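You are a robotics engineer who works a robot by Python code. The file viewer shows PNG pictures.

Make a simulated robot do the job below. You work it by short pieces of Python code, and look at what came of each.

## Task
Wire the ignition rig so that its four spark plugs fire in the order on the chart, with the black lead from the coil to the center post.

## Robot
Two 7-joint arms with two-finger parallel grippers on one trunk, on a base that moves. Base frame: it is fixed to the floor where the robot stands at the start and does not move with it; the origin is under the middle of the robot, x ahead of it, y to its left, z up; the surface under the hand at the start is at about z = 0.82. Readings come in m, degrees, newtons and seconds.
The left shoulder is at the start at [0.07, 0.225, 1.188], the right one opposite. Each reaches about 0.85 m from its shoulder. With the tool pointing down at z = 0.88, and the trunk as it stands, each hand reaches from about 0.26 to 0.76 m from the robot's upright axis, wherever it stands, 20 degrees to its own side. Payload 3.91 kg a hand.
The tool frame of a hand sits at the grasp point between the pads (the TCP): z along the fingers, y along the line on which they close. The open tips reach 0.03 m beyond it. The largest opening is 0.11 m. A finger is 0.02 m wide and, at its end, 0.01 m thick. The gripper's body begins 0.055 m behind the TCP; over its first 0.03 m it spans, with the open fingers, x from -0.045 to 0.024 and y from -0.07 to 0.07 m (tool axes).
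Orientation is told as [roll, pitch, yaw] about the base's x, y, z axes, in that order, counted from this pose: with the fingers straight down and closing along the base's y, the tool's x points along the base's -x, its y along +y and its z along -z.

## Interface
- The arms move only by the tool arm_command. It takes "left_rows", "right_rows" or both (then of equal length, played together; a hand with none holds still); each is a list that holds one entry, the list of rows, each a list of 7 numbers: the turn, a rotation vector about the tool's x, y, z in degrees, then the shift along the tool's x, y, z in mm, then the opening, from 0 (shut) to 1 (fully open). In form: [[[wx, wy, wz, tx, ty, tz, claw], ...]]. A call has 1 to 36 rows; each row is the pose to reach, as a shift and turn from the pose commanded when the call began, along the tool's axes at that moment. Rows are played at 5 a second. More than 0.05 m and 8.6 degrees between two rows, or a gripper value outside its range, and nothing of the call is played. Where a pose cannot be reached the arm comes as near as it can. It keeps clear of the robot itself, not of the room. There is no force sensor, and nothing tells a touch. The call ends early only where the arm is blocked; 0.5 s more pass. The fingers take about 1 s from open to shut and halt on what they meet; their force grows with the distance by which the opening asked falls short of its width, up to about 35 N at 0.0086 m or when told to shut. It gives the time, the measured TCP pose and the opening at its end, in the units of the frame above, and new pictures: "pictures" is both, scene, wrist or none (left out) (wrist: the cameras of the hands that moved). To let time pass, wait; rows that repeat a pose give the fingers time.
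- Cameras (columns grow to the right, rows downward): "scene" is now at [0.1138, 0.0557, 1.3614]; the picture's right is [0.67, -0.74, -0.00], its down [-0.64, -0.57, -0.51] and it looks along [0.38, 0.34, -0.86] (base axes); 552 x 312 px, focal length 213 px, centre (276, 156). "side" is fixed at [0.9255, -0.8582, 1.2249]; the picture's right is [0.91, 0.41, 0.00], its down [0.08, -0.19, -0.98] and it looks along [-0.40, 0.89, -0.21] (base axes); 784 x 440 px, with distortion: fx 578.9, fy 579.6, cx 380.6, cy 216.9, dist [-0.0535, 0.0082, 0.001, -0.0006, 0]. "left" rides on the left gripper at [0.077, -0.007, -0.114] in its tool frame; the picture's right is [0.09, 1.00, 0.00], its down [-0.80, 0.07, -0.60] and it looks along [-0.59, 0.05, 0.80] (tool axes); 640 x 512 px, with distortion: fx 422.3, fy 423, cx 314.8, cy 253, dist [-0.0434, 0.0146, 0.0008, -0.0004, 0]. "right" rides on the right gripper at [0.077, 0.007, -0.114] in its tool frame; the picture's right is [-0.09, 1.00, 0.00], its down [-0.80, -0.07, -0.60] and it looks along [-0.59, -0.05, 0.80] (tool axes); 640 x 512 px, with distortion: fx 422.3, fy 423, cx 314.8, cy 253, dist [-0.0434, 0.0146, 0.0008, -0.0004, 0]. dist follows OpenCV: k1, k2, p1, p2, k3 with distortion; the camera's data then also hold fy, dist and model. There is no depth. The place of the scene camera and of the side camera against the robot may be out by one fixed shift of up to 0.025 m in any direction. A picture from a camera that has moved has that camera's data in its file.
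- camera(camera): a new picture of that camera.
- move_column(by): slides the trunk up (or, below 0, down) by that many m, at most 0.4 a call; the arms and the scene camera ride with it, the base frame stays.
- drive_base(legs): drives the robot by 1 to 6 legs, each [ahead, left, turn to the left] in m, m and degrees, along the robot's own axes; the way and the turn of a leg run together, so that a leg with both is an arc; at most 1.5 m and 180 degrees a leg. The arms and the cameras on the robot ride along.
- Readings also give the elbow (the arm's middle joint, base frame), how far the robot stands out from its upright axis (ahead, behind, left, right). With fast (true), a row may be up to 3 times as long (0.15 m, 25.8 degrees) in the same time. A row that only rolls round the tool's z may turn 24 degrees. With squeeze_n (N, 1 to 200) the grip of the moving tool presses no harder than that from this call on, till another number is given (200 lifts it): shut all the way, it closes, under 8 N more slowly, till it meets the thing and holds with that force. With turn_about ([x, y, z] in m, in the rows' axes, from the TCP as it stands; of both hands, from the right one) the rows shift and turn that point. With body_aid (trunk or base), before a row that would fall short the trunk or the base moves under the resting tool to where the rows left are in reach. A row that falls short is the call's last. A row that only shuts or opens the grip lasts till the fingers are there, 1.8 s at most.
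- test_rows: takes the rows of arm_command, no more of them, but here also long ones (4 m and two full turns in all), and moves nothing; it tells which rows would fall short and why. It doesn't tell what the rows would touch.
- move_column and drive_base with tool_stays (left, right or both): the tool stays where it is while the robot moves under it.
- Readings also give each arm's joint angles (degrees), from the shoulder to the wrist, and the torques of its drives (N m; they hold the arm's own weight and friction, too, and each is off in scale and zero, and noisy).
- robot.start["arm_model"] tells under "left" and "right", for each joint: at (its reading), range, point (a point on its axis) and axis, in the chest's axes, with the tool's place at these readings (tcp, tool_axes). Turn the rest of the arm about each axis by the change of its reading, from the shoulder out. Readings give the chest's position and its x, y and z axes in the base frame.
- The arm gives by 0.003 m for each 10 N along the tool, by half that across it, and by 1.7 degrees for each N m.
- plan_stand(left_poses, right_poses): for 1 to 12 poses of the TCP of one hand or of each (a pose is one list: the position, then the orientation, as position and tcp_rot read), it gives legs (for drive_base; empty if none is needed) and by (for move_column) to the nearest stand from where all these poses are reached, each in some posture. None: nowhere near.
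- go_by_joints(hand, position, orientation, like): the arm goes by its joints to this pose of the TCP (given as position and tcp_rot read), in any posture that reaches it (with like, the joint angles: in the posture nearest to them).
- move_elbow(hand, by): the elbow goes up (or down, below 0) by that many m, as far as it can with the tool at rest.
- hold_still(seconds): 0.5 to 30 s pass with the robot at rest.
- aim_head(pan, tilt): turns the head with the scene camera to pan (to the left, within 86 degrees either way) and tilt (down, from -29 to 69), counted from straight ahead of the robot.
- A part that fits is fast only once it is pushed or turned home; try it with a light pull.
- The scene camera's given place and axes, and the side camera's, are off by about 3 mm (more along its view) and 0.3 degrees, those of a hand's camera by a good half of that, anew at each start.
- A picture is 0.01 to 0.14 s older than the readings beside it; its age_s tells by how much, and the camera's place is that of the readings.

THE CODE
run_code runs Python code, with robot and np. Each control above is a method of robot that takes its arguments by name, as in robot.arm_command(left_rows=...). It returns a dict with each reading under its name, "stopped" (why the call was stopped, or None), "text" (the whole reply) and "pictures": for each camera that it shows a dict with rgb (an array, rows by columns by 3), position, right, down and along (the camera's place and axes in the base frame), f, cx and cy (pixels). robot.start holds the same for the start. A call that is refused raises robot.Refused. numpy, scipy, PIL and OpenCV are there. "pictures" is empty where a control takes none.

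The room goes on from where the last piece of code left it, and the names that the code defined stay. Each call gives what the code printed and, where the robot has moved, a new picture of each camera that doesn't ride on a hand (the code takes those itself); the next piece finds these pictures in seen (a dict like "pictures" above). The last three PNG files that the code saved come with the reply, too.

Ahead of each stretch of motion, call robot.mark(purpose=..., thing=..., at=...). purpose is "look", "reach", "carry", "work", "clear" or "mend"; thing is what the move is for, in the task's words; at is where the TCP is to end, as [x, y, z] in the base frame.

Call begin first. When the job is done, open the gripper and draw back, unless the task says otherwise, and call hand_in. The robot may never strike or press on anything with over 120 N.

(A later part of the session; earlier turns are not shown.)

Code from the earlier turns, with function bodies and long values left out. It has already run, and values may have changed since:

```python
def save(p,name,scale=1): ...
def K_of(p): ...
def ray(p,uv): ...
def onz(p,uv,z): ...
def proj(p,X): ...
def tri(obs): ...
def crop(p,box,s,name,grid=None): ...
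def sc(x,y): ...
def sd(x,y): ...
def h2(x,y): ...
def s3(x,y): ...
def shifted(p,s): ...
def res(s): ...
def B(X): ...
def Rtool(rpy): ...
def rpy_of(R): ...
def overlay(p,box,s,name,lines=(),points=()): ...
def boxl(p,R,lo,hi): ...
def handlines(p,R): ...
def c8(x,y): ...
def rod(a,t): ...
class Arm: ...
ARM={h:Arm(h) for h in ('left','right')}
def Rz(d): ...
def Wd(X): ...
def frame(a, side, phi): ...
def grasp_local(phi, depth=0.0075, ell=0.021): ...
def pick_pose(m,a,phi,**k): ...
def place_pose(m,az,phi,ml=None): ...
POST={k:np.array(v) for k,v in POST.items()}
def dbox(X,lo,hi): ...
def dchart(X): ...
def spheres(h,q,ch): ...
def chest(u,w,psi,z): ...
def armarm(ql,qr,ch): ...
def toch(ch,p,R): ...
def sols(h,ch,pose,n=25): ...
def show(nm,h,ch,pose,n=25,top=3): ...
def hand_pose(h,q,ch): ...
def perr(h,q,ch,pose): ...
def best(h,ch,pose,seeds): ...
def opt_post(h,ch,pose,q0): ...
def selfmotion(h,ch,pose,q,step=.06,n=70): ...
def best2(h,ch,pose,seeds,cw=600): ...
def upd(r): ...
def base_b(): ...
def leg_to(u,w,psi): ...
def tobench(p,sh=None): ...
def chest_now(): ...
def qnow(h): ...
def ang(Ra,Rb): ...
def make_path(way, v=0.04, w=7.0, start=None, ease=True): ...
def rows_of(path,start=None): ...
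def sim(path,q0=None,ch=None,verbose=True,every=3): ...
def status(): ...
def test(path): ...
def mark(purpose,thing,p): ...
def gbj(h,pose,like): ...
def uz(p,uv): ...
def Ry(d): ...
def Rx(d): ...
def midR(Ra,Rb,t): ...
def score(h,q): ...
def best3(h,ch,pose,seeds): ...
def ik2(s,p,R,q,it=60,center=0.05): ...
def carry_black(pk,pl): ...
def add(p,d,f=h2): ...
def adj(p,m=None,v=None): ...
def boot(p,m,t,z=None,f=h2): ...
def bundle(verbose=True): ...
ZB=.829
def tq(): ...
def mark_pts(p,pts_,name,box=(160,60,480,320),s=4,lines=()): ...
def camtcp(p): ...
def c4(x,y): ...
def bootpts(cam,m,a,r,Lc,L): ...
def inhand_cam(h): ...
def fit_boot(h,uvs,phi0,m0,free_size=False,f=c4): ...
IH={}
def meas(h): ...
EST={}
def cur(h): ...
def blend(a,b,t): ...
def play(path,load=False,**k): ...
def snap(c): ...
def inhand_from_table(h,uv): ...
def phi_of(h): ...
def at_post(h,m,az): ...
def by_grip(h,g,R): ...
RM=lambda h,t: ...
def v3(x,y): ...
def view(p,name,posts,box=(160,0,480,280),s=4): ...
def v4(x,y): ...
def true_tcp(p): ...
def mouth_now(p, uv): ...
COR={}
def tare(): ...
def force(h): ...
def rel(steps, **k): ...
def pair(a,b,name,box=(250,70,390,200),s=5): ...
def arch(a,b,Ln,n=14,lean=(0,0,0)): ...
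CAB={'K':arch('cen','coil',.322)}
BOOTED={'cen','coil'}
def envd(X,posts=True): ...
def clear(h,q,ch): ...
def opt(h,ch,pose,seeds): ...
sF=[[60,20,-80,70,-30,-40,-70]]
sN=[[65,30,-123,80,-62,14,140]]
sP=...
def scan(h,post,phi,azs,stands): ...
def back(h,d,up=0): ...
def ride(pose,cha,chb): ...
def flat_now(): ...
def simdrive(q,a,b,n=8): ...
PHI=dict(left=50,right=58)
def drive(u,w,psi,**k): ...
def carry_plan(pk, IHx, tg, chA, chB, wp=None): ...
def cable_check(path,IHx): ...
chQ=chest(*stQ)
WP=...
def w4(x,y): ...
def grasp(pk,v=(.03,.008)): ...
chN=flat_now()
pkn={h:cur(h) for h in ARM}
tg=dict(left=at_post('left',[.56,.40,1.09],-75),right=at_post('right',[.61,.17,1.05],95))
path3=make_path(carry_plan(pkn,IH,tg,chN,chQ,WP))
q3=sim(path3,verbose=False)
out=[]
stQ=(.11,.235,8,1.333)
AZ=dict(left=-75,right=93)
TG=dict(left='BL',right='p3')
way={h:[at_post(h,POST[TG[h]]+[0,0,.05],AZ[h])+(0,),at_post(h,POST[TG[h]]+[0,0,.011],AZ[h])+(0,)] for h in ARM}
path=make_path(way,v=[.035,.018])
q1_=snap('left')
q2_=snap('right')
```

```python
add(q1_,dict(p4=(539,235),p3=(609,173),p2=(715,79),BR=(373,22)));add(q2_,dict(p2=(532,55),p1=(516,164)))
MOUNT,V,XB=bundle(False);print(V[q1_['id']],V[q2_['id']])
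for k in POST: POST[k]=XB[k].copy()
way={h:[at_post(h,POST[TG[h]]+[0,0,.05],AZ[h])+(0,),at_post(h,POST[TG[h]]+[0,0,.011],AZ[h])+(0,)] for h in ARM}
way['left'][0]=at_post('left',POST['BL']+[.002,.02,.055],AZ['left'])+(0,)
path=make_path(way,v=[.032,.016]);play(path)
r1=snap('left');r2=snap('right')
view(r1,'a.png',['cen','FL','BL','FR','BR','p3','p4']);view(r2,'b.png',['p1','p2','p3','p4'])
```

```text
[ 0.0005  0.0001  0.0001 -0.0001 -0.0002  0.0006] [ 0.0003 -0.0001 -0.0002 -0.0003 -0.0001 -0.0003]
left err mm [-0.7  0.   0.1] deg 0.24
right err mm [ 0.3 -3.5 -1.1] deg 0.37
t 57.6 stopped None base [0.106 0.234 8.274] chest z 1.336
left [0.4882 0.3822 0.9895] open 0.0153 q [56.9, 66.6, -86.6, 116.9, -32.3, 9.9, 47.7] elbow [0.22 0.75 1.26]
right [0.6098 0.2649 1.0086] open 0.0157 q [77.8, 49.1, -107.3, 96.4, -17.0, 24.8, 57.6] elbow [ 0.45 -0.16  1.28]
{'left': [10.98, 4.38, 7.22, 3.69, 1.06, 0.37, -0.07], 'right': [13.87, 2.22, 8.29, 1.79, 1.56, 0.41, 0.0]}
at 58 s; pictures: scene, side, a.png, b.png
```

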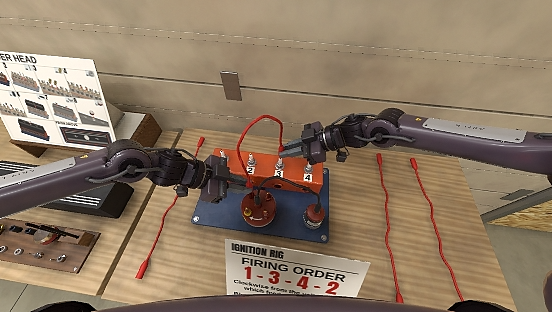

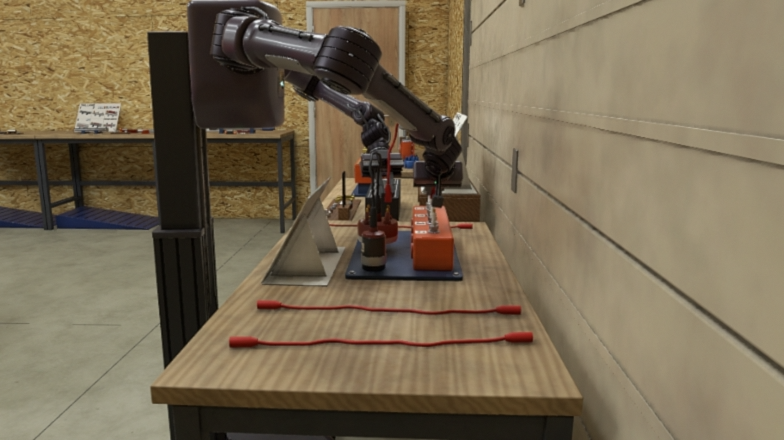

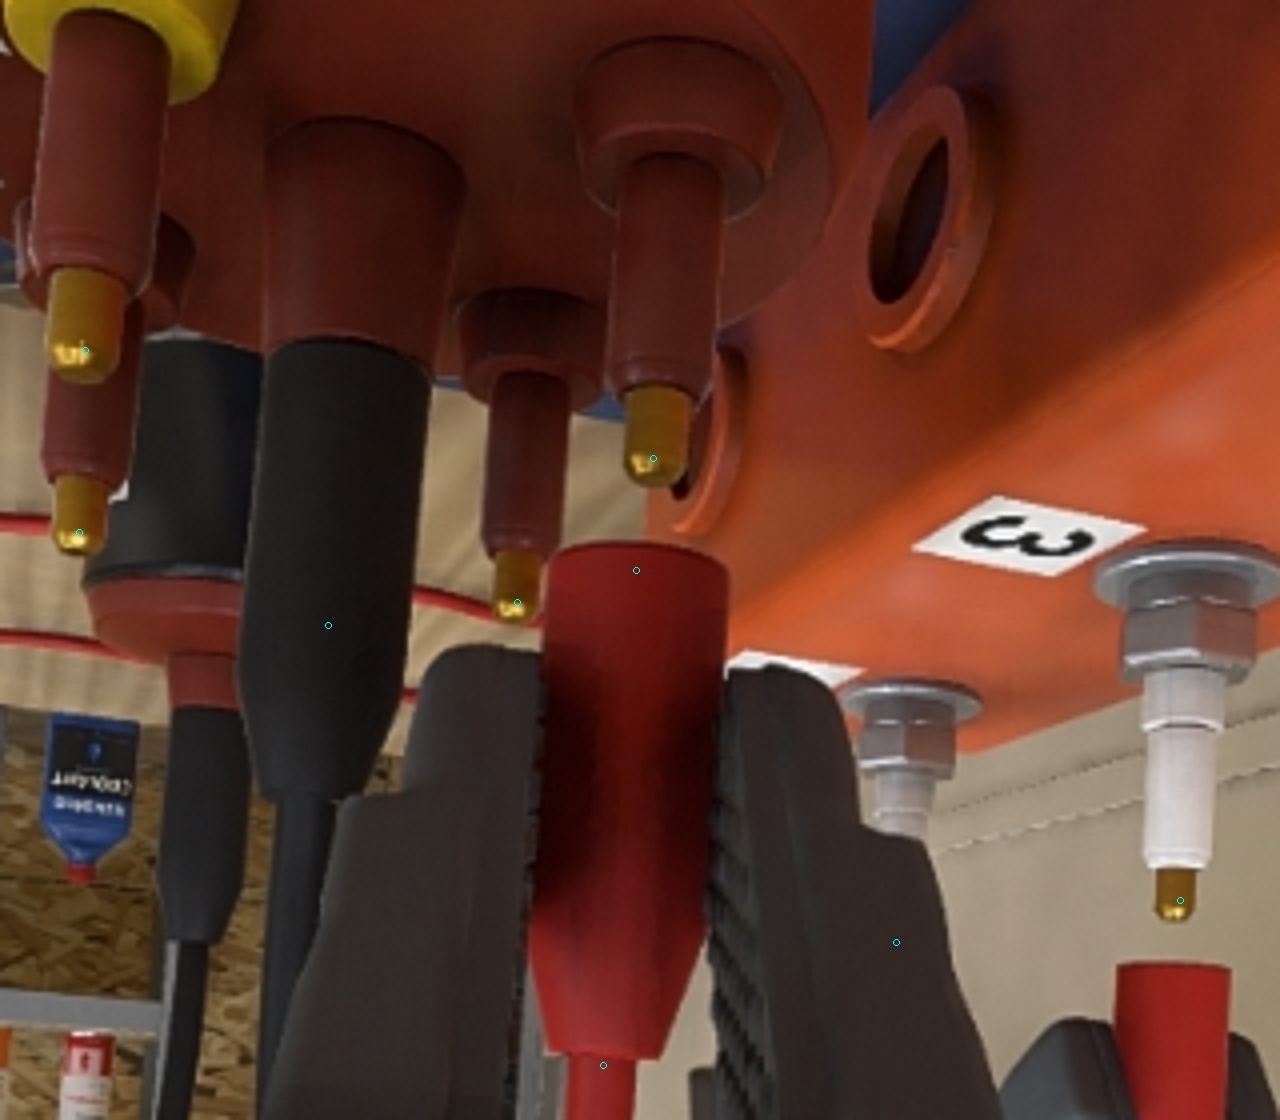

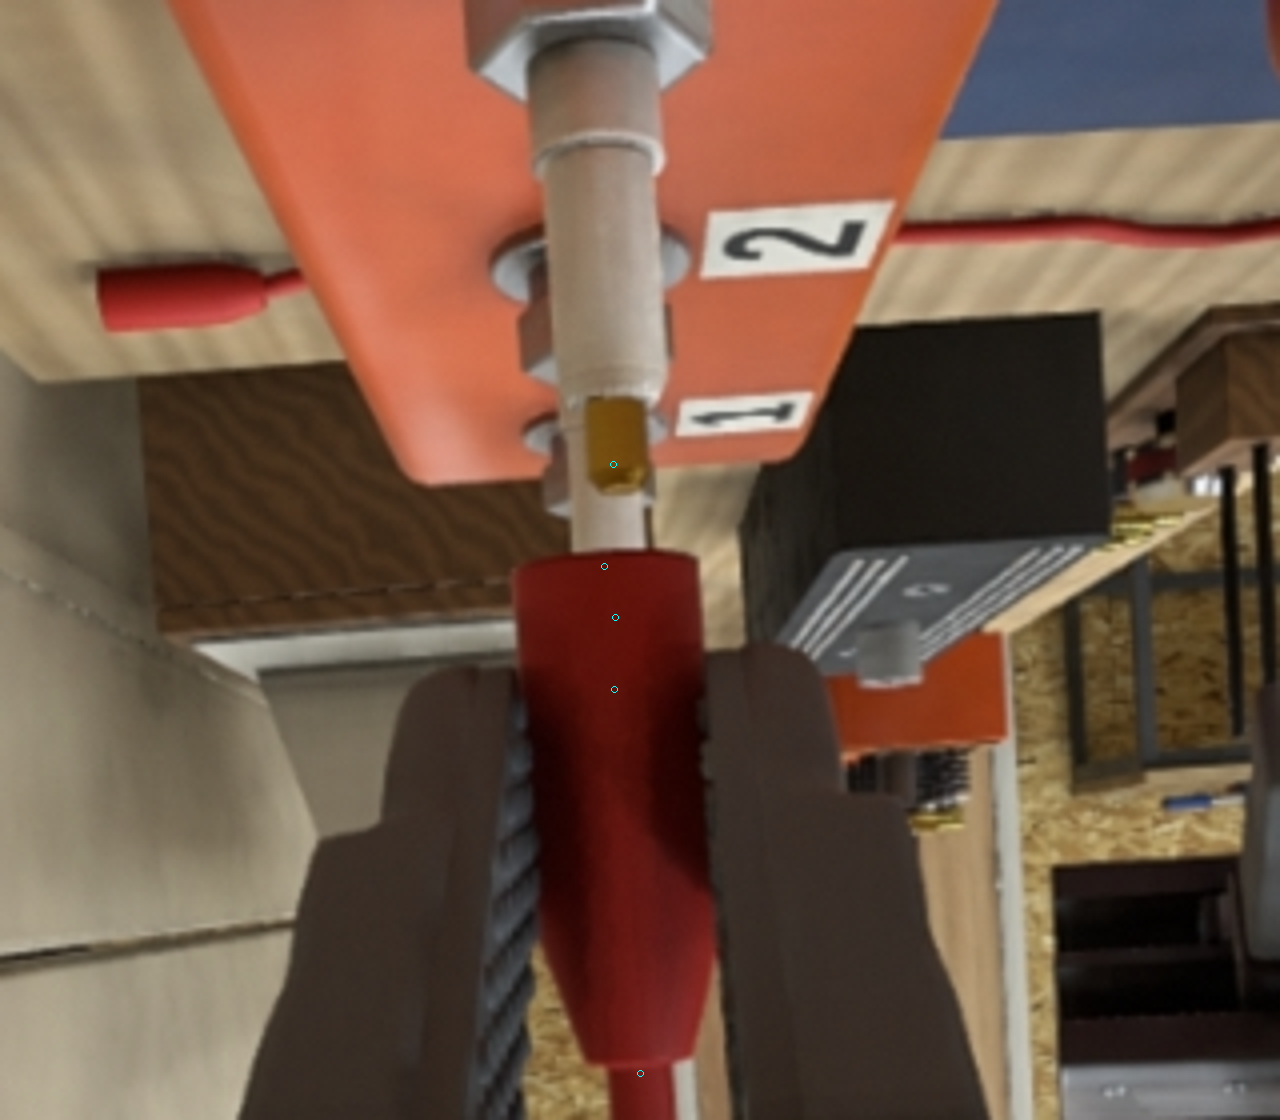

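```python
add(r1,dict(FL=(85,348),FR=(79,531),BL=(655,456),BR=(517,600),p3=(1175,902),mB=(1173,966)),v4)
add(r2,dict(p3=(617,463),mB=(607,567)),v4)
MOUNT,V,XB=bundle(False)
for k in POST: POST[k]=XB[k].copy()
def corr(p,k,uv,f=v4):
    h=p['cam'];pp,RR=true_tcp(p);ml=mouth_now(p,f(*uv));m=pp+RR@ml;COR[h]=POST[k]-m
    print(h,'post-mouth mm',(COR[h]*1000).round(1),'axis',RR@IH[h][1],'ml shift',((ml-IH[h][0])*1000).round(1),'view shift',(V[p['id']][:3]*1000).round(1))
corr(r1,'BL',(638,571));corr(r2,'p3',(607,567));print('two-view',(POST['p3']-XB['mB'])*1000)
```

```text
left post-mouth mm [  0.7   0.2 -11.3] axis [-0.0019 -0.0025 -1.    ] ml shift [-0.   0.1 -0. ] view shift [0.  0.1 0.1]
right post-mouth mm [ -1.7   3.6 -10.2] axis [ 0.0034  0.005  -1.    ] ml shift [-0.1  0.3 -0. ] view shift [0.1 0.1 0.2]
two-view [-1.6364  2.3889 -9.9637]
at 58 s; pictures: none, as the robot has not moved
```

```python
def insert(C,depth=.0355):
    steps={}
    for h,c in C.items():
        D=-c[2]+depth;ds=np.r_[.002,np.linspace(.007,D-.012,4),D-.008,D-.004,D,D]
        steps[h]=[([c[0],c[1],-d],0) for d in ds]
    tare();rel(steps,load=True)
    for h in C: force(h)
mark('work','red lead boots onto back-left post and plug 3',cur('left')[0]-[0,0,.04])
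insert(dict(left=[.0006,.0006,-.0113],right=[-.0017,.0027,-.0101]))
t1=snap('left');t2=snap('right');pair(t1,t2,'a.png')
```

```text
left err mm [-1.7 -1.3  7.5] deg 0.55
right err mm [ 0.3 -3.4  6.8] deg 1.12
t 59.6 stopped None base [0.106 0.234 8.274] chest z 1.336
left [0.4888 0.3828 0.9427] open 0.0153 q [53.0, 62.9, -88.2, 110.3, -29.0, 11.1, 42.7] elbow [0.23 0.74 1.24]
right [0.6081 0.2676 0.963 ] open 0.0157 q [72.5, 45.7, -107.7, 90.4, -13.7, 26.2, 54.4] elbow [ 0.45 -0.15  1.26]
{'left': [6.77, 3.78, 2.96, -0.36, -0.45, -1.47, -0.23], 'right': [8.61, 0.47, 3.29, 0.32, -0.45, -0.95, -0.02]}
left force by hand N [  3.7  -2.9 -17.4]
right force by hand N [  1.2   4.9 -15.1]
at 60 s; pictures: scene, side, a.png
```

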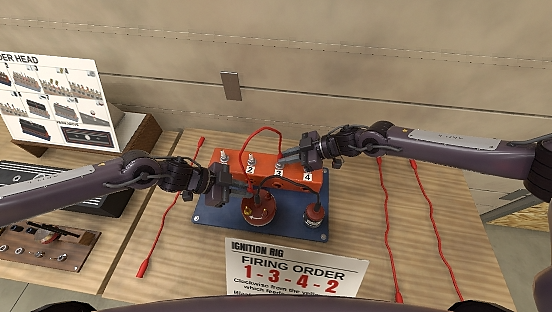

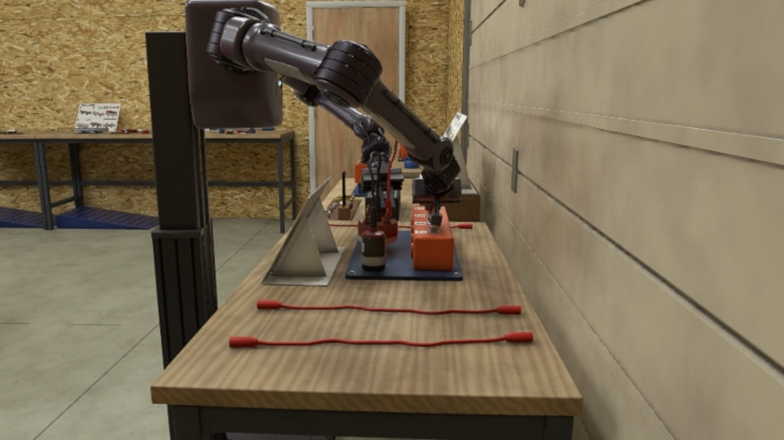

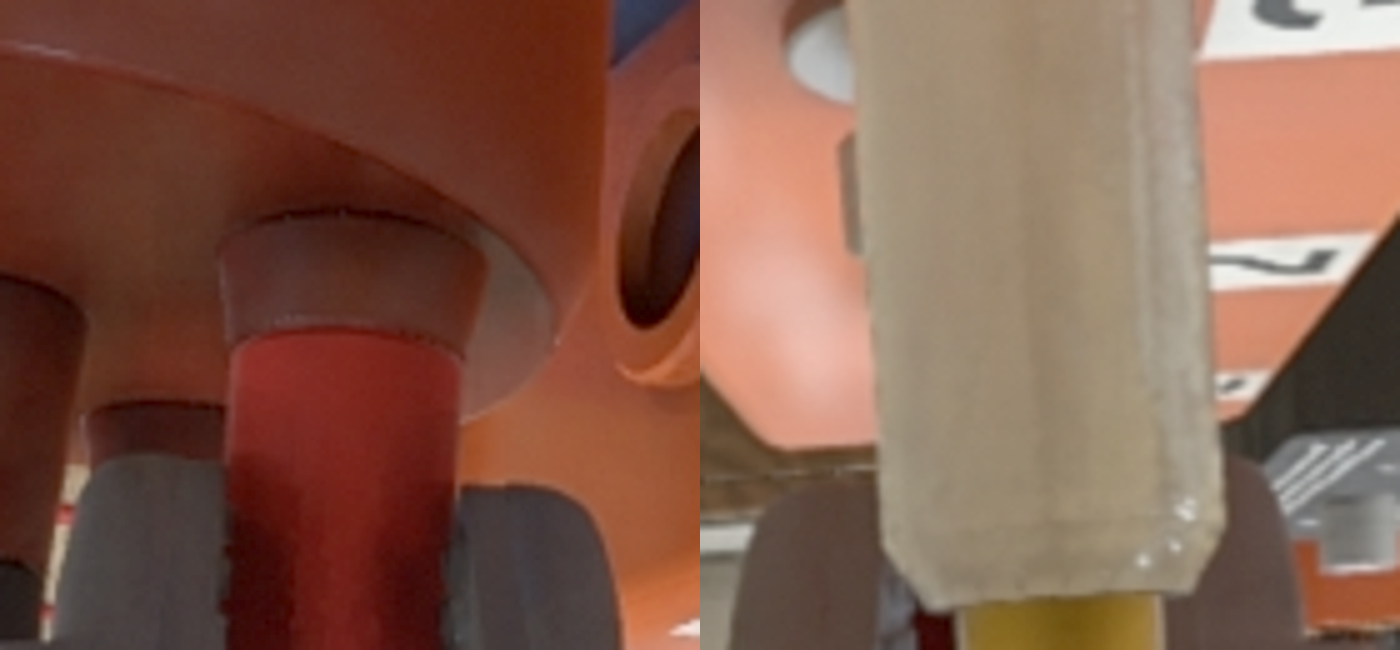

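```python
crop(t1,(380,140,540,320),6,'a.png',10)
add(t1,{})
p=adj(t1)
for dz in(0,-.028,-.032,-.036,-.04): print(dz,proj(p,POST['p3']+[0,0,dz]))
# seat marks on a bare plug, from the earlier picture
pr1=adj(r1,None,V[r1['id']])
def height_on_axis(p,uv,k):
    zs=np.linspace(-.07,.01,801);d=np.linalg.norm(proj(p,POST[k]+zs[:,None]*[0,0,1])-uv,axis=1);return zs[d.argmin()]
for nm,uv in dict(step=(1182,724),hextop=(1186,672),brass=(1177,866),apex=(1175,921)).items(): print(nm,height_on_axis(pr1,v4(*uv),'p3'))
print('collar',height_on_axis(pr1,v4(672,180),'BL'))
```

```text
0 [452.9949 287.0837]
-0.028 [455.1909 242.1175]
-0.032 [455.4919 235.7354]
-0.036 [455.7897 229.3646]
-0.04 [456.0842 223.0055]
step -0.028200000000000003
hextop -0.036500000000000005
brass -0.005500000000000005
apex 0.0031999999999999945
collar -0.027800000000000005
at 60 s; pictures: a.png
```

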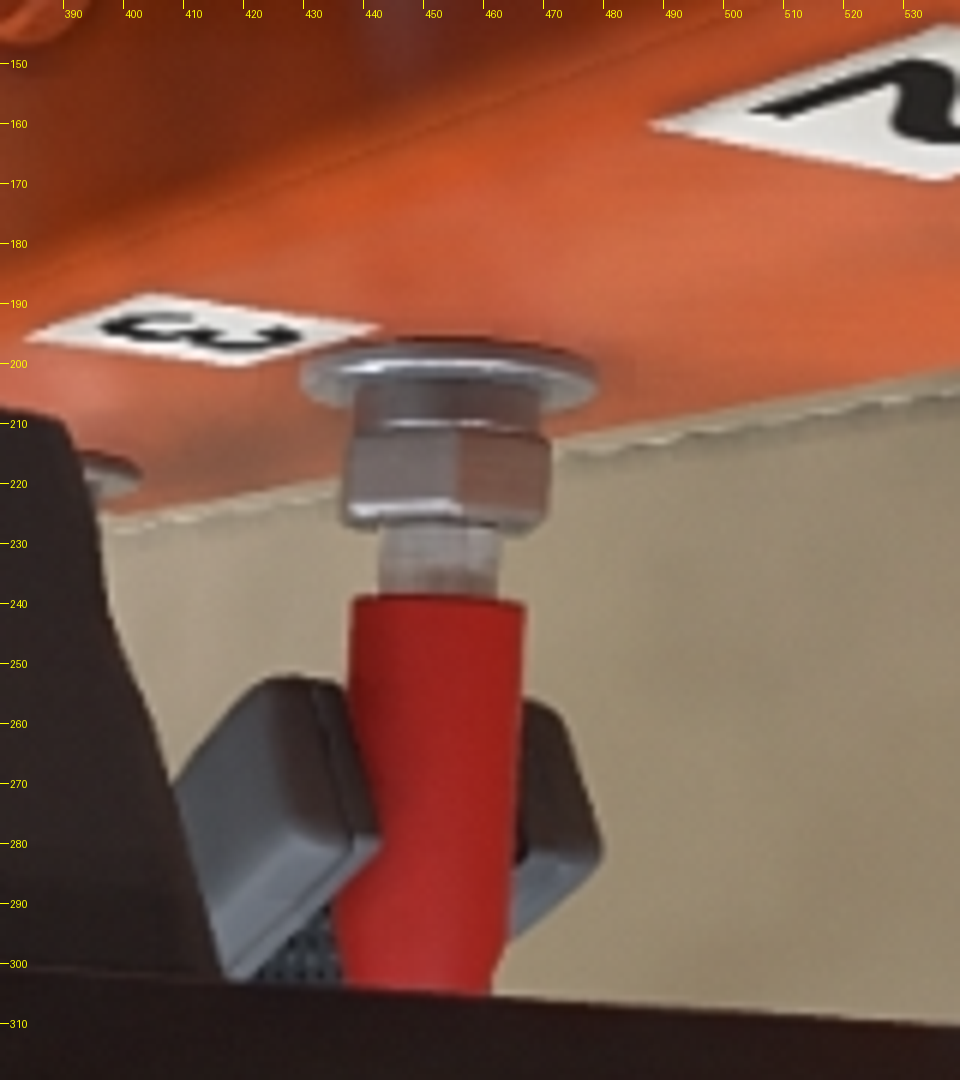

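```python
rel(dict(right=[([0,-.0008,-.003],0),([0,-.0008,-.003],0)]),load=True);force('right')
t3=snap('left');pair(t1,t3,'a.png',(400,180,510,290),6)
```

```text
right err mm [ 0.3 -2.8  9.5] deg 1.46
t 60.3 stopped None base [0.106 0.234 8.274] chest z 1.332
left [0.4888 0.3828 0.9427] open 0.0153 q [53.3, 63.2, -88.0, 110.7, -29.3, 11.1, 43.1] elbow [0.23 0.74 1.24]
right [0.6081 0.2668 0.96  ] open 0.0157 q [74.2, 45.5, -109.9, 90.6, -11.8, 26.8, 55.7] elbow [ 0.45 -0.15  1.27]
{'left': [6.39, 4.41, 2.94, 0.14, -0.19, -1.58, -0.24], 'right': [7.7, 1.76, 1.23, -1.44, -1.25, -1.95, -0.09]}
right force by hand N [  3.9   4.3 -20.8]
at 60 s; pictures: scene, side, a.png
```

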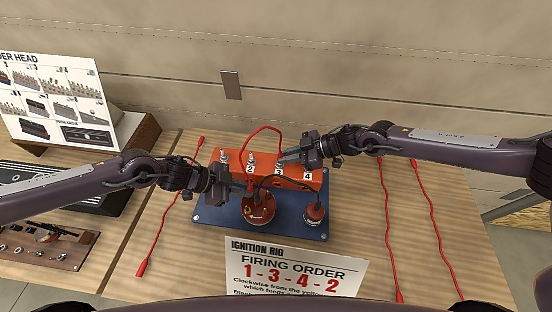

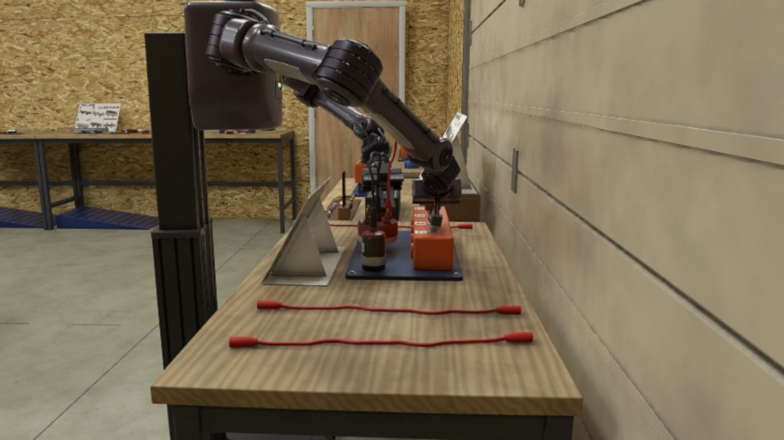

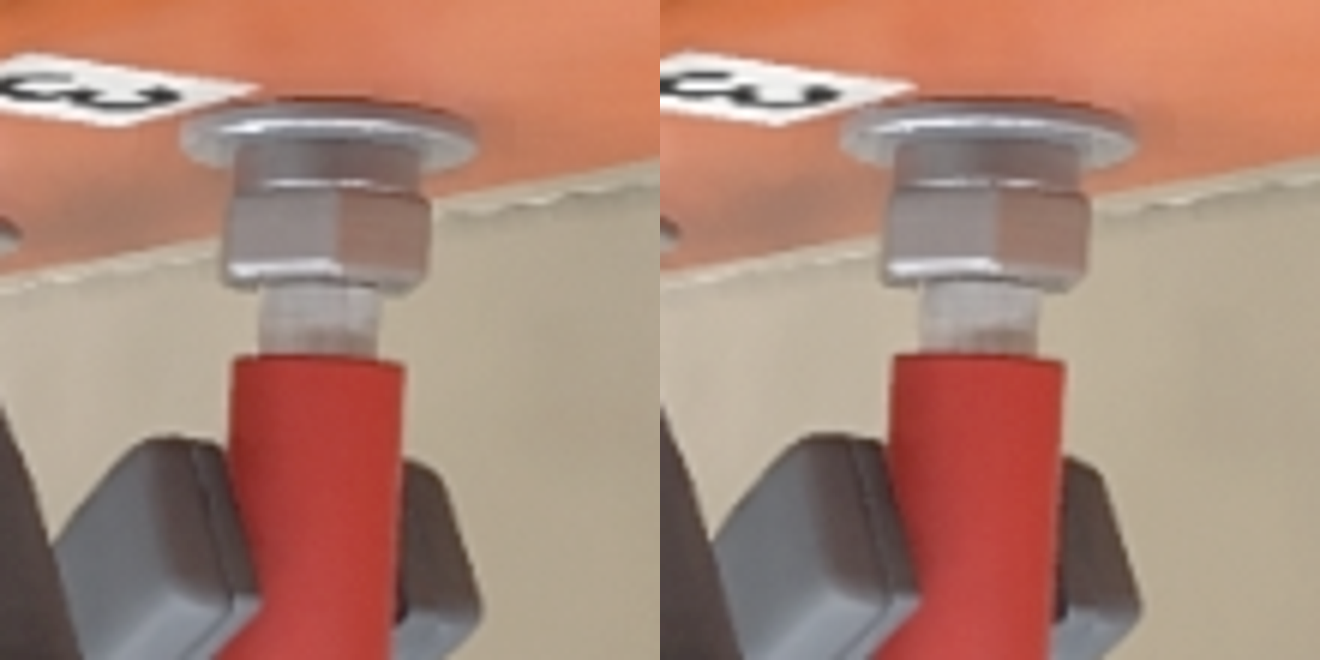

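```python
rel(dict(left=[([0,0,.005],0),([0,0,.0088],0)],right=[([0,0,.006],0),([0,0,.011],0)]),load=True)
for h in ARM: force(h)
t4=snap('left');pair(t3,t4,'a.png',(270,100,490,260),3)
BOOTED|={'BL','p3'};CAB['B']=arch('BL','p3',.425)
PHI['right']=56
pk=dict(right=pick_pose([.7656,-.0823,ZB],[np.cos(np.radians(-2)),np.sin(np.radians(-2)),0],56))
RL=cur('left')[1];Rr0=cur('right')[1]
way=dict(left=[back('left',.035,.003)+(.03,),(back('left',.08,.015)[0],RL,.035),(back('left',.11,.035)[0],RL,.04),(back('left',.12,.05)[0],RL,.04)],
  right=[back('right',.035,.003)+(.03,),(np.array([.63,.12,1.07]),midR(Rr0,pk['right'][1],.25),.04),(np.array([.69,-.02,1.0]),midR(Rr0,pk['right'][1],.7),.04),(pk['right'][0]+[0,0,.05],pk['right'][1],.04)])
start={h:cur(h)+(.027,) for h in ARM}
path1=make_path(way,v=[.025,.04,.04,.035],w=7.8,start=start);q1=sim(path1);test(path1)
```

```text
left err mm [-1.5 -1.6 -1.1] deg 0.18
right err mm [ 0.3 -2.4 -1. ] deg 0.4
t 60.8 stopped None base [0.106 0.234 8.274] chest z 1.332
left [0.4888 0.3828 0.9515] open 0.0153 q [53.5, 63.5, -87.9, 111.8, -29.9, 10.1, 43.7] elbow [0.23 0.74 1.24]
right [0.6081 0.2668 0.971 ] open 0.0157 q [74.9, 46.1, -109.9, 92.0, -13.0, 25.6, 56.1] elbow [ 0.45 -0.15  1.26]
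{'left': [11.9, 3.56, 7.87, 3.0, 1.5, -0.18, -0.08], 'right': [14.7, 2.05, 9.05, 2.15, 1.94, 0.49, 0.06]}
left force by hand N [ 3.6 -1.8 -2.7]
right force by hand N [0.3 0.7 1.4]
 0 l [ 54  66 -87 113 -31  12  44] e0 0.057 cableB r [  75   48 -108   93  -15   26   56] e0 0.025 p4 aa 0.218
 3 l [ 56  75 -83 118 -35  17  45] e0 0.100 cableB r [  91   59 -109  100  -36   30   41] e0 0.118 cableK aa 0.341
 6 l [ 57  79 -80 120 -38  20  46] e0 0.122 cableB r [ 101   62 -112   98  -54   26   15] e0 0.105 wall aa 0.425
 9 l [ 58  82 -78 121 -40  23  47] e0 0.136 cableB r [ 101   62 -115   95  -58   13   -9] e0 0.074 wall aa 0.484
12 l [ 58  84 -76 122 -42  24  48] e0 0.146 cableB r [  95   64 -115   93  -50   -4  -32] e0 0.060 wall aa 0.525
15 l [ 59  85 -74 123 -43  26  49] e0 0.155 cableB r [  81   63 -116   88  -29  -19  -58] e0 0.061 wall aa 0.536
16 l [ 59  86 -73 124 -43  26  49] e0 0.156 cableB r [  78   63 -115   86  -24  -21  -63] e0 0.062 wall aa 0.536
N 17 {'left': (np.float64(0.057), 'cableB', 0), 'right': (np.float64(0.025), 'p4', 0)} armarm 0.218
every row is in reach
at 61 s; pictures: scene, side, a.png
```

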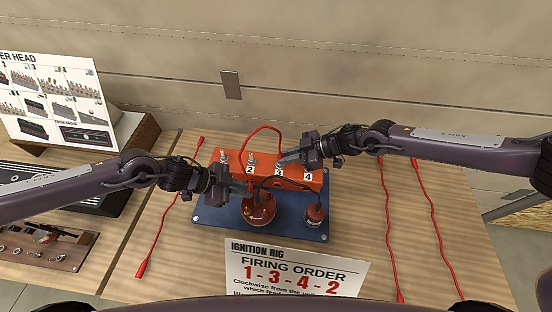

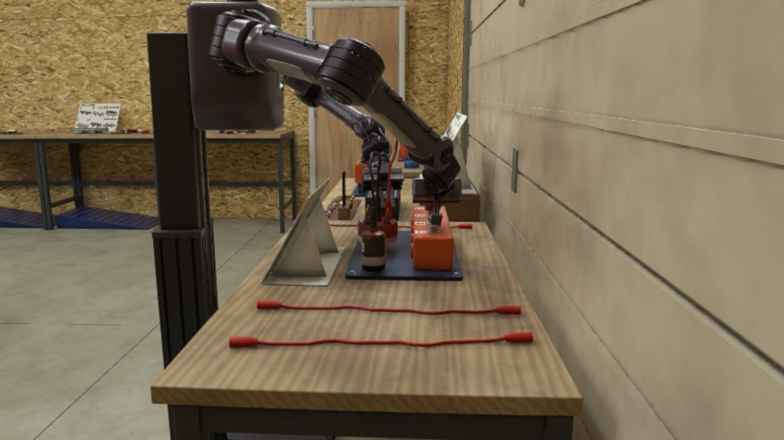

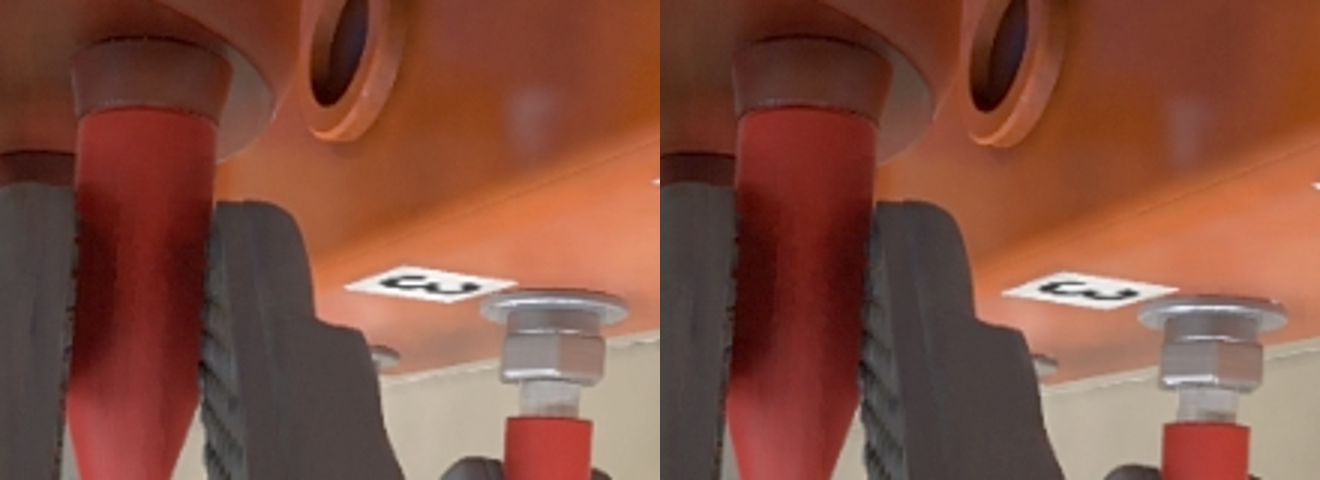

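```python
mark('clear','red lead for plug 3',back('left',.09)[0])
rel({h:[([0,0,-.001],.027)] for h in ARM},load=True)
way['left']=[back('left',.035,.003)+(.03,),(back('left',.06,.0)[0],RL,.035),(back('left',.075,.0)[0],RL,.04),(back('left',.08,0)[0],RL,.04)]
path1=make_path(way,v=[.025,.04,.04,.035],w=7.8)
mark('reach','red lead for plug 4',pk['right'][0])
play(path1)
u1=snap('left');u2=snap('right');save(u1,'a.png',2);crop(u2,(160,20,480,300),4,'b.png',20)
s5=snap('scene');crop(s5,(180,100,440,310),5,'c.png')
```

```text
left err mm [ 0.5 -2.  -0.7] deg 0.28
right err mm [ 0.1 -2.3  0.7] deg 0.12
t 61.8 stopped None base [0.106 0.234 8.274] chest z 1.332
left [0.4888 0.3828 0.9505] open 0.0267 q [53.3, 63.4, -87.9, 111.9, -29.6, 9.7, 43.4] elbow [0.23 0.74 1.24]
right [0.6081 0.2668 0.97  ] open 0.0262 q [75.0, 46.2, -109.9, 92.5, -13.3, 25.1, 56.2] elbow [ 0.45 -0.15  1.27]
{'left': [10.37, 4.85, 6.93, 3.85, 1.0, 0.33, -0.1], 'right': [13.32, 2.65, 8.08, 1.54, 1.5, 0.43, 0.02]}
left err mm [-1.8 -2.6 -0.1] deg 0.45
right err mm [ 1.8 -2.7  1.1] deg 0.26
t 66.6 stopped None base [0.106 0.234 8.274] chest z 1.335
left [0.4723 0.4412 1.0017] open 0.0396 q [56.3, 76.4, -84.1, 118.0, -35.0, 17.7, 44.0] elbow [0.18 0.76 1.29]
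right [ 0.7337 -0.0821  0.9024] open 0.0396 q [83.6, 61.6, -123.0, 86.5, -22.3, -19.8, -59.7] elbow [ 0.4  -0.21  1.3 ]
{'left': [8.86, 5.84, 6.83, 2.95, 1.09, 0.29, -0.15], 'right': [12.61, 1.77, 7.34, -0.48, 0.91, -0.46, 0.04]}
at 67 s; pictures: scene, side, a.png, b.png, c.png
```

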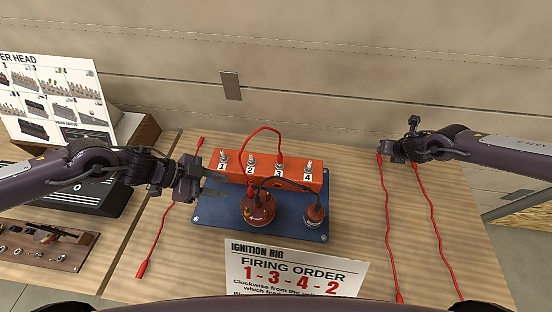

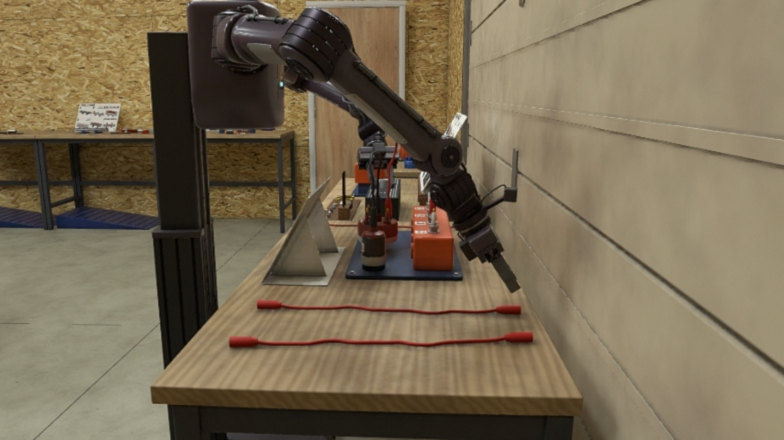

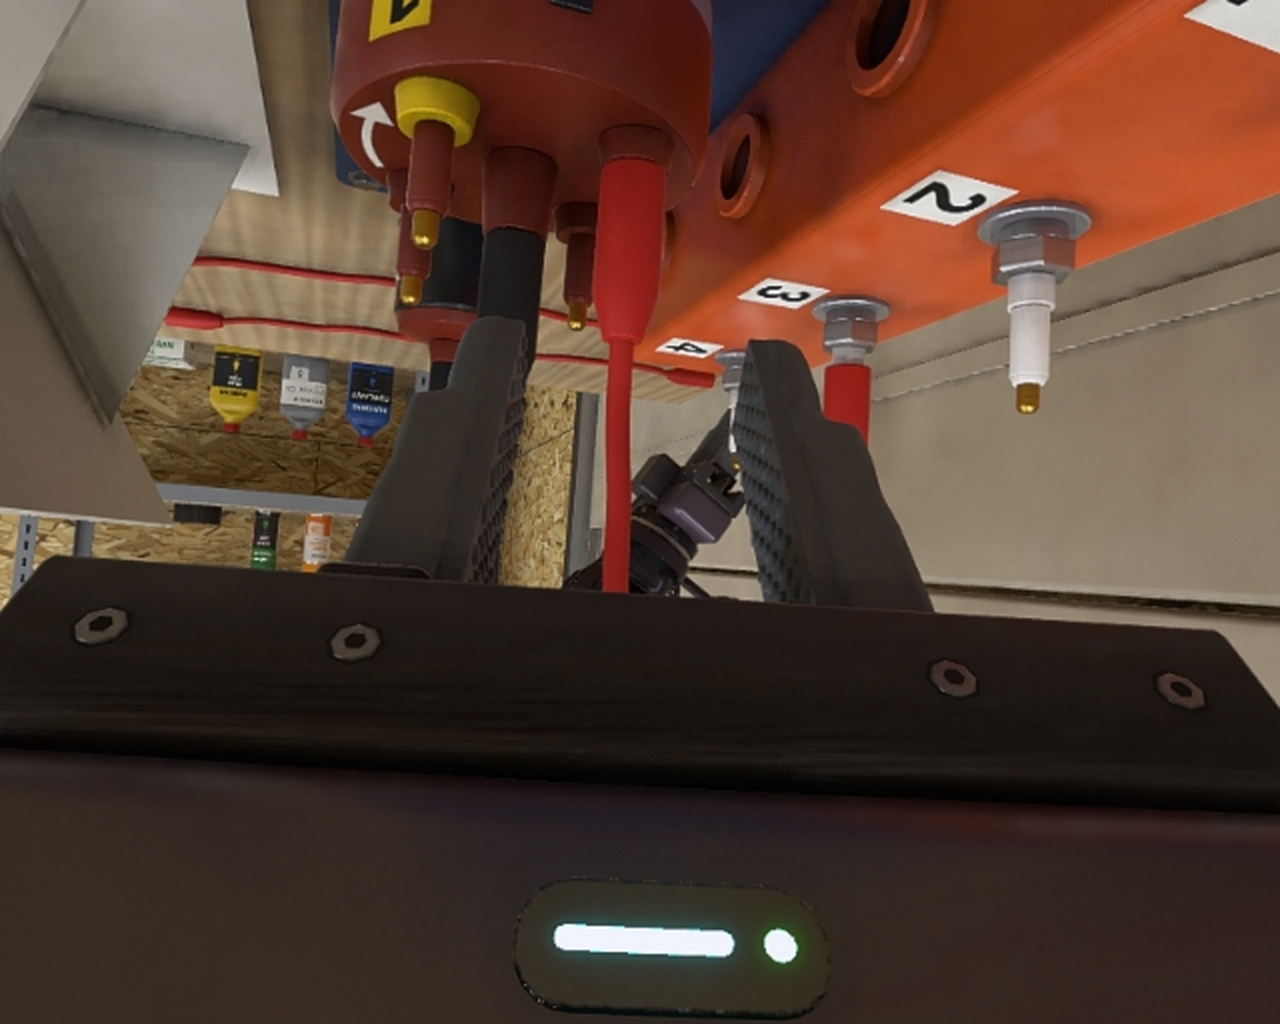

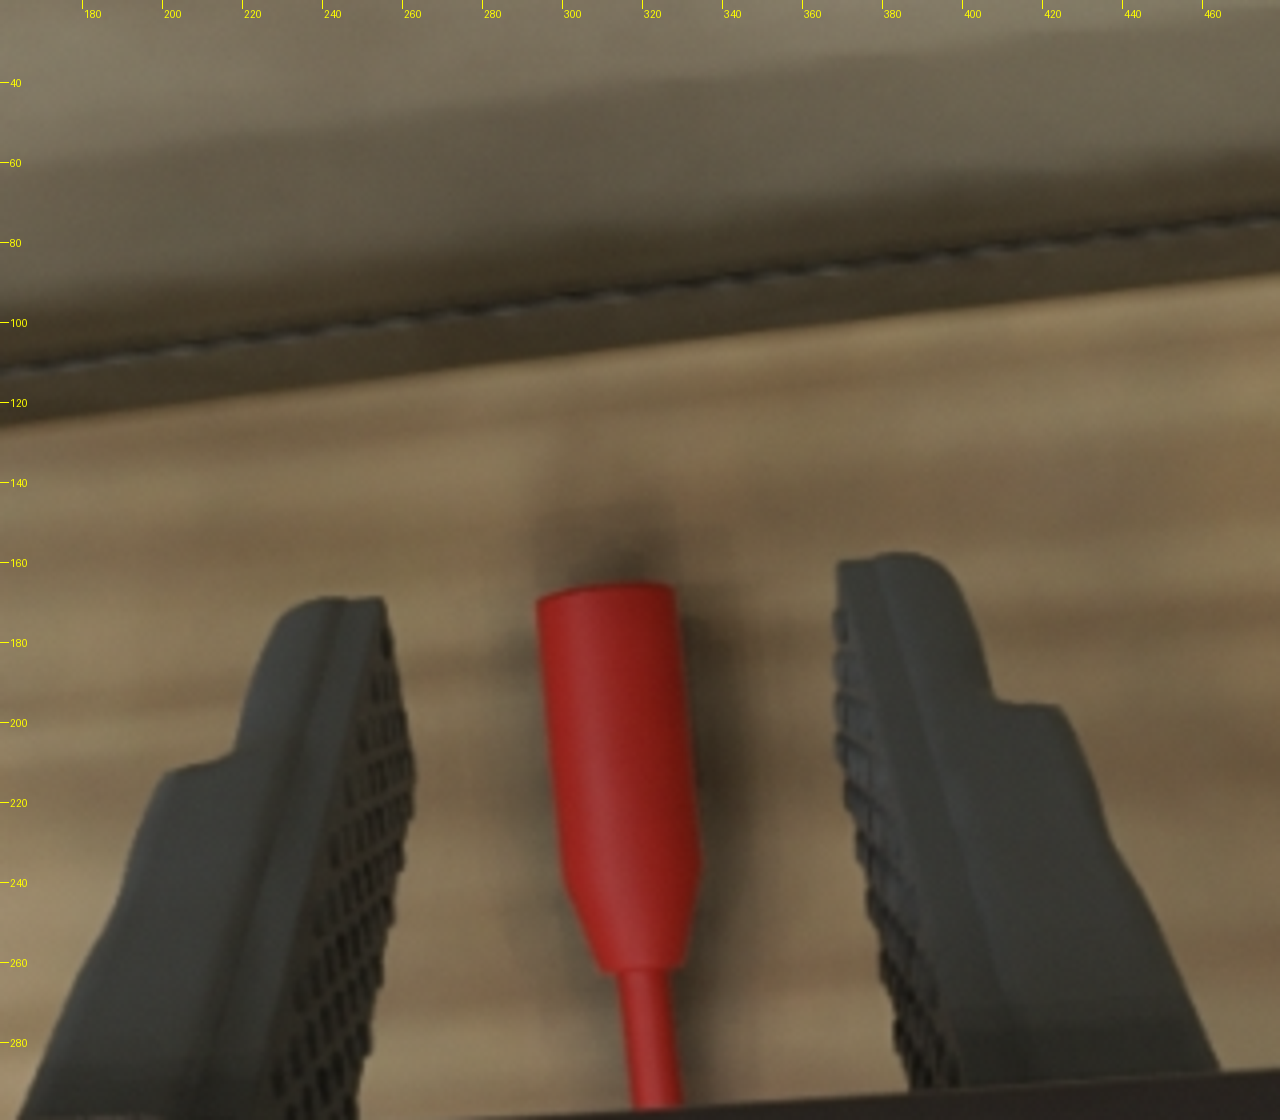

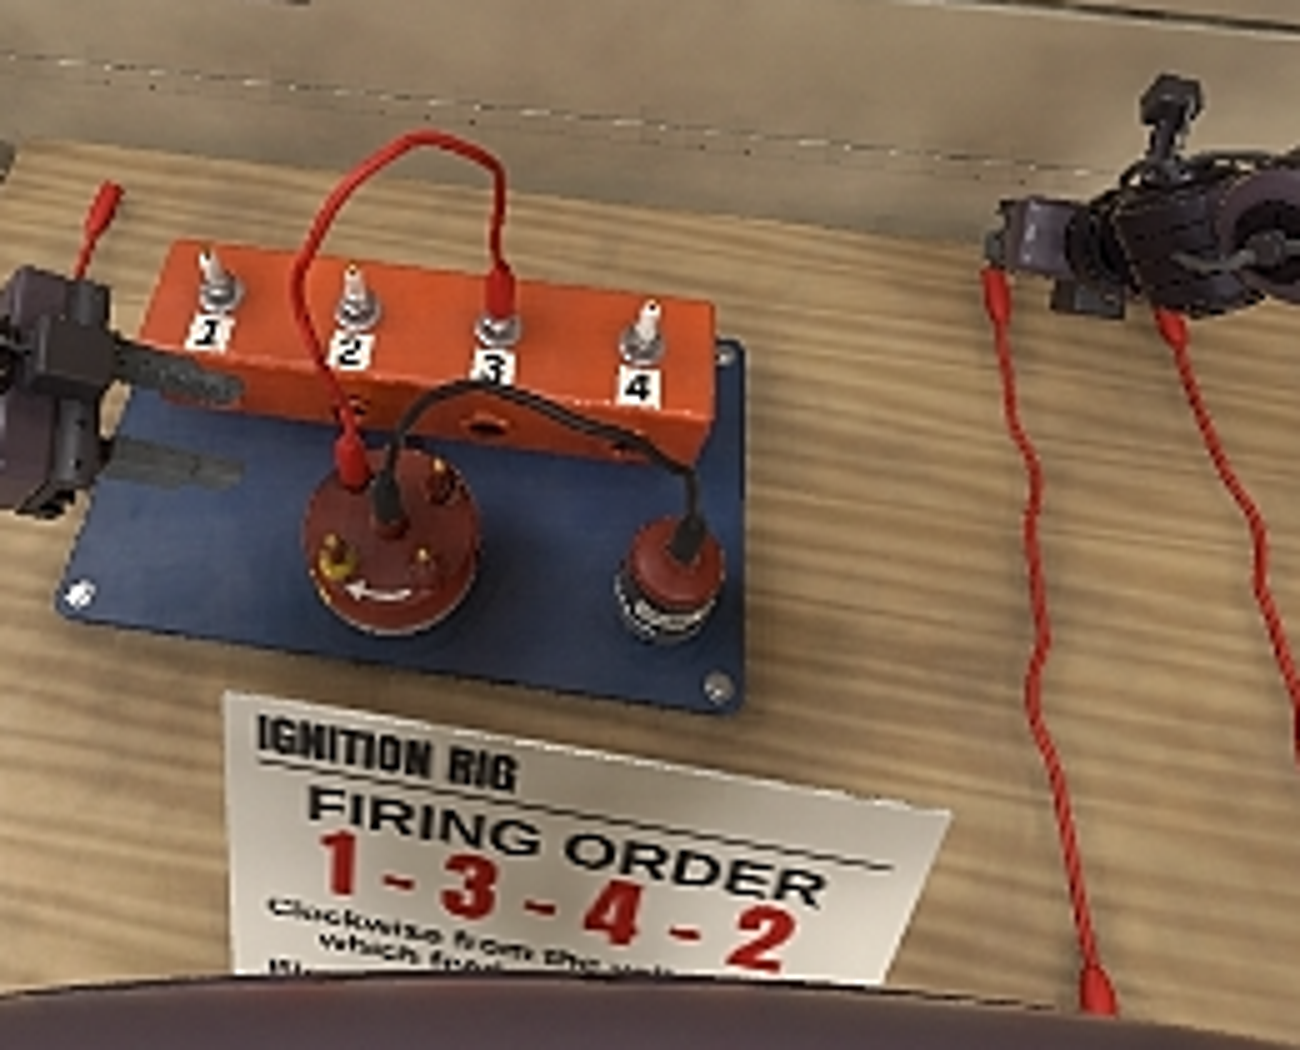

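```python
EST['right']=u2['tcp'];EST['left']=u1['tcp']
br=boot(u2,(606,597),(642,968),f=w4)
pk=dict(right=pick_pose(*br,56,depth=.0077,ell=.022));grasp(pk)
u3=snap('right');crop(u3,(160,20,480,300),4,'a.png',20)
```

```text
boot [ 0.7655 -0.0818  0.829 ] [ 0.7197 -0.0813  0.829 ] len 0.0458 dir -0.5
right err mm [-0.4  0.3 -1.2] deg 0.2
t 68.1 stopped None base [0.106 0.234 8.274] chest z 1.335
left [0.472  0.4403 1.0011] open 0.0396 q [56.3, 76.4, -84.1, 117.8, -35.0, 17.8, 43.9] elbow [0.18 0.76 1.29]
right [ 0.7318 -0.0813  0.8514] open 0.0157 q [76.2, 56.6, -123.7, 79.3, -14.9, -18.2, -60.7] elbow [ 0.42 -0.19  1.28]
{'left': [9.16, 5.32, 6.99, 2.8, 0.97, 0.39, -0.11], 'right': [12.72, 3.55, 6.22, -1.23, 1.1, -0.3, 0.0]}
at 68 s; pictures: scene, side, a.png
```

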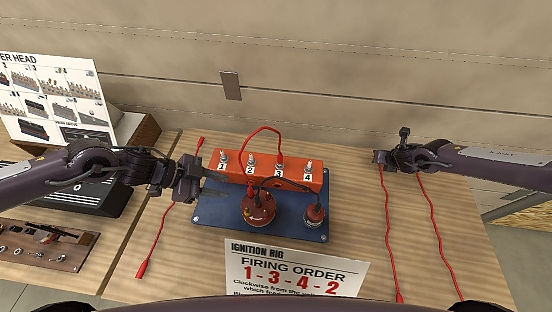

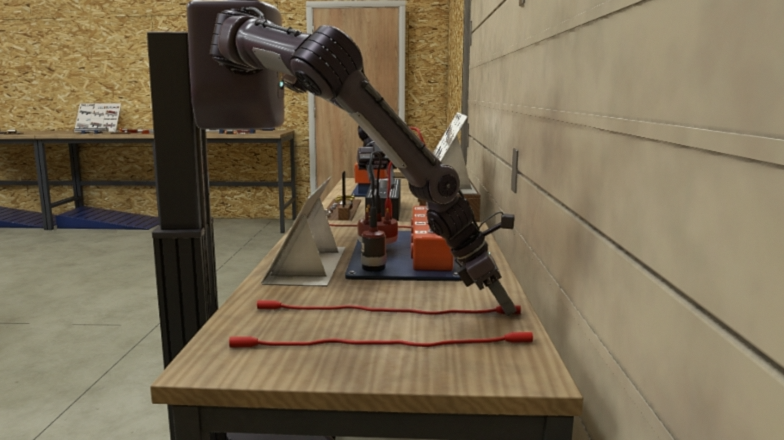

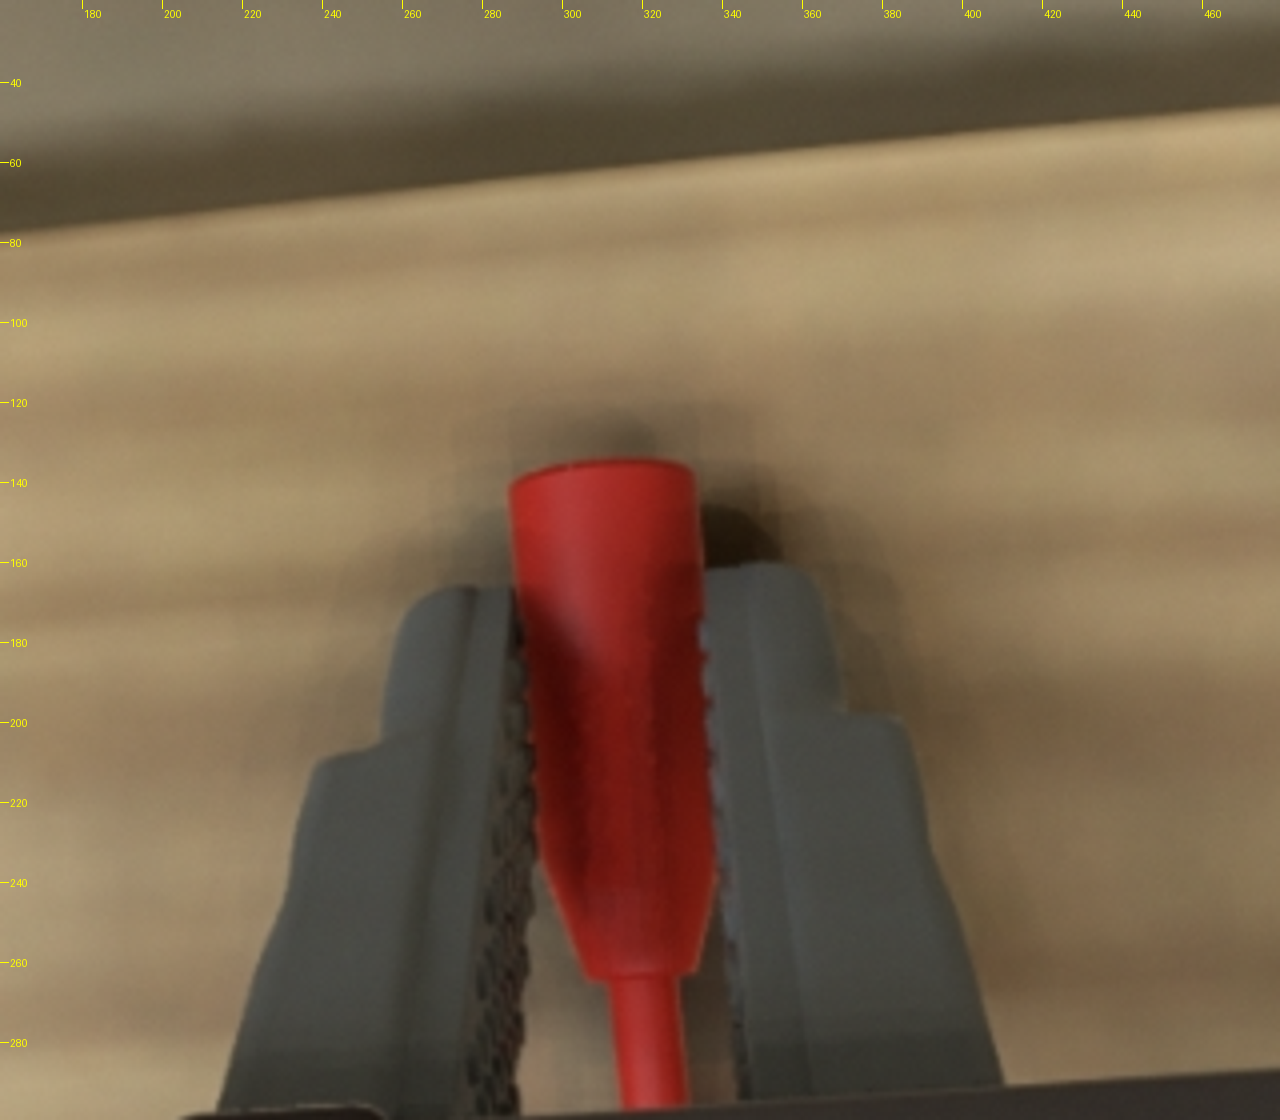

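```python
IH['right']=inhand_from_table('right',w4(602,481))
h='right';AZ[h]=100;fin=at_post(h,POST['p4']+[0,0,.011],100);Ra=cur(h)[1]
way={h:[by_grip(h,[.738,-.08,.865],midR(Ra,fin[1],.08))+(0,),by_grip(h,[.725,-.05,.95],midR(Ra,fin[1],.5))+(0,),by_grip(h,[.69,.02,1.02],midR(Ra,fin[1],.9))+(0,)]}
path=make_path(way,v=[.025,.035,.035]);sim(path)
mark('carry','red lead for plug 4',fin[0]);play(path)
```

```text
right mouth in hand [ 0.0161 -0.0001  0.0378] phi 56.1
 0 r [  76   58 -119   81  -21  -17  -59] e0 0.059 wall aa 0.527
 3 r [  79   61 -106   78  -45   -3  -46] e0 0.031 wall aa 0.529
 6 r [  81   56 -100   67  -60   14  -36] e0 0.012 wall aa 0.525
 9 r [  84   50 -101   54  -70   33  -28] e0 0.013 wall aa 0.518
12 r [  86   49 -105   52  -72   50  -13] e0 0.032 wall aa 0.517
14 r [  85   52 -104   57  -69   55   -2] e0 0.040 wall aa 0.520
N 15 {'left': (9, ''), 'right': (np.float64(0.009), 'wall', 8)} armarm 0.516
right err mm [-1.5 -0.3  0.4] deg 0.24
t 72.2 stopped None base [0.106 0.234 8.274] chest z 1.333
left [0.472  0.4403 1.0011] open 0.0396 q [58.4, 76.6, -86.3, 118.1, -34.5, 17.9, 44.2] elbow [0.18 0.76 1.29]
right [ 0.6938 -0.0002  1.0354] open 0.0156 q [84.5, 52.3, -101.7, 57.0, -71.2, 54.2, -3.5] elbow [ 0.44 -0.18  1.31]
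{'left': [9.36, 4.74, 6.96, 2.6, 0.96, 0.4, -0.1], 'right': [14.77, 2.75, 6.99, -1.04, 0.08, 0.71, 0.08]}
at 72 s; pictures: scene, side
```

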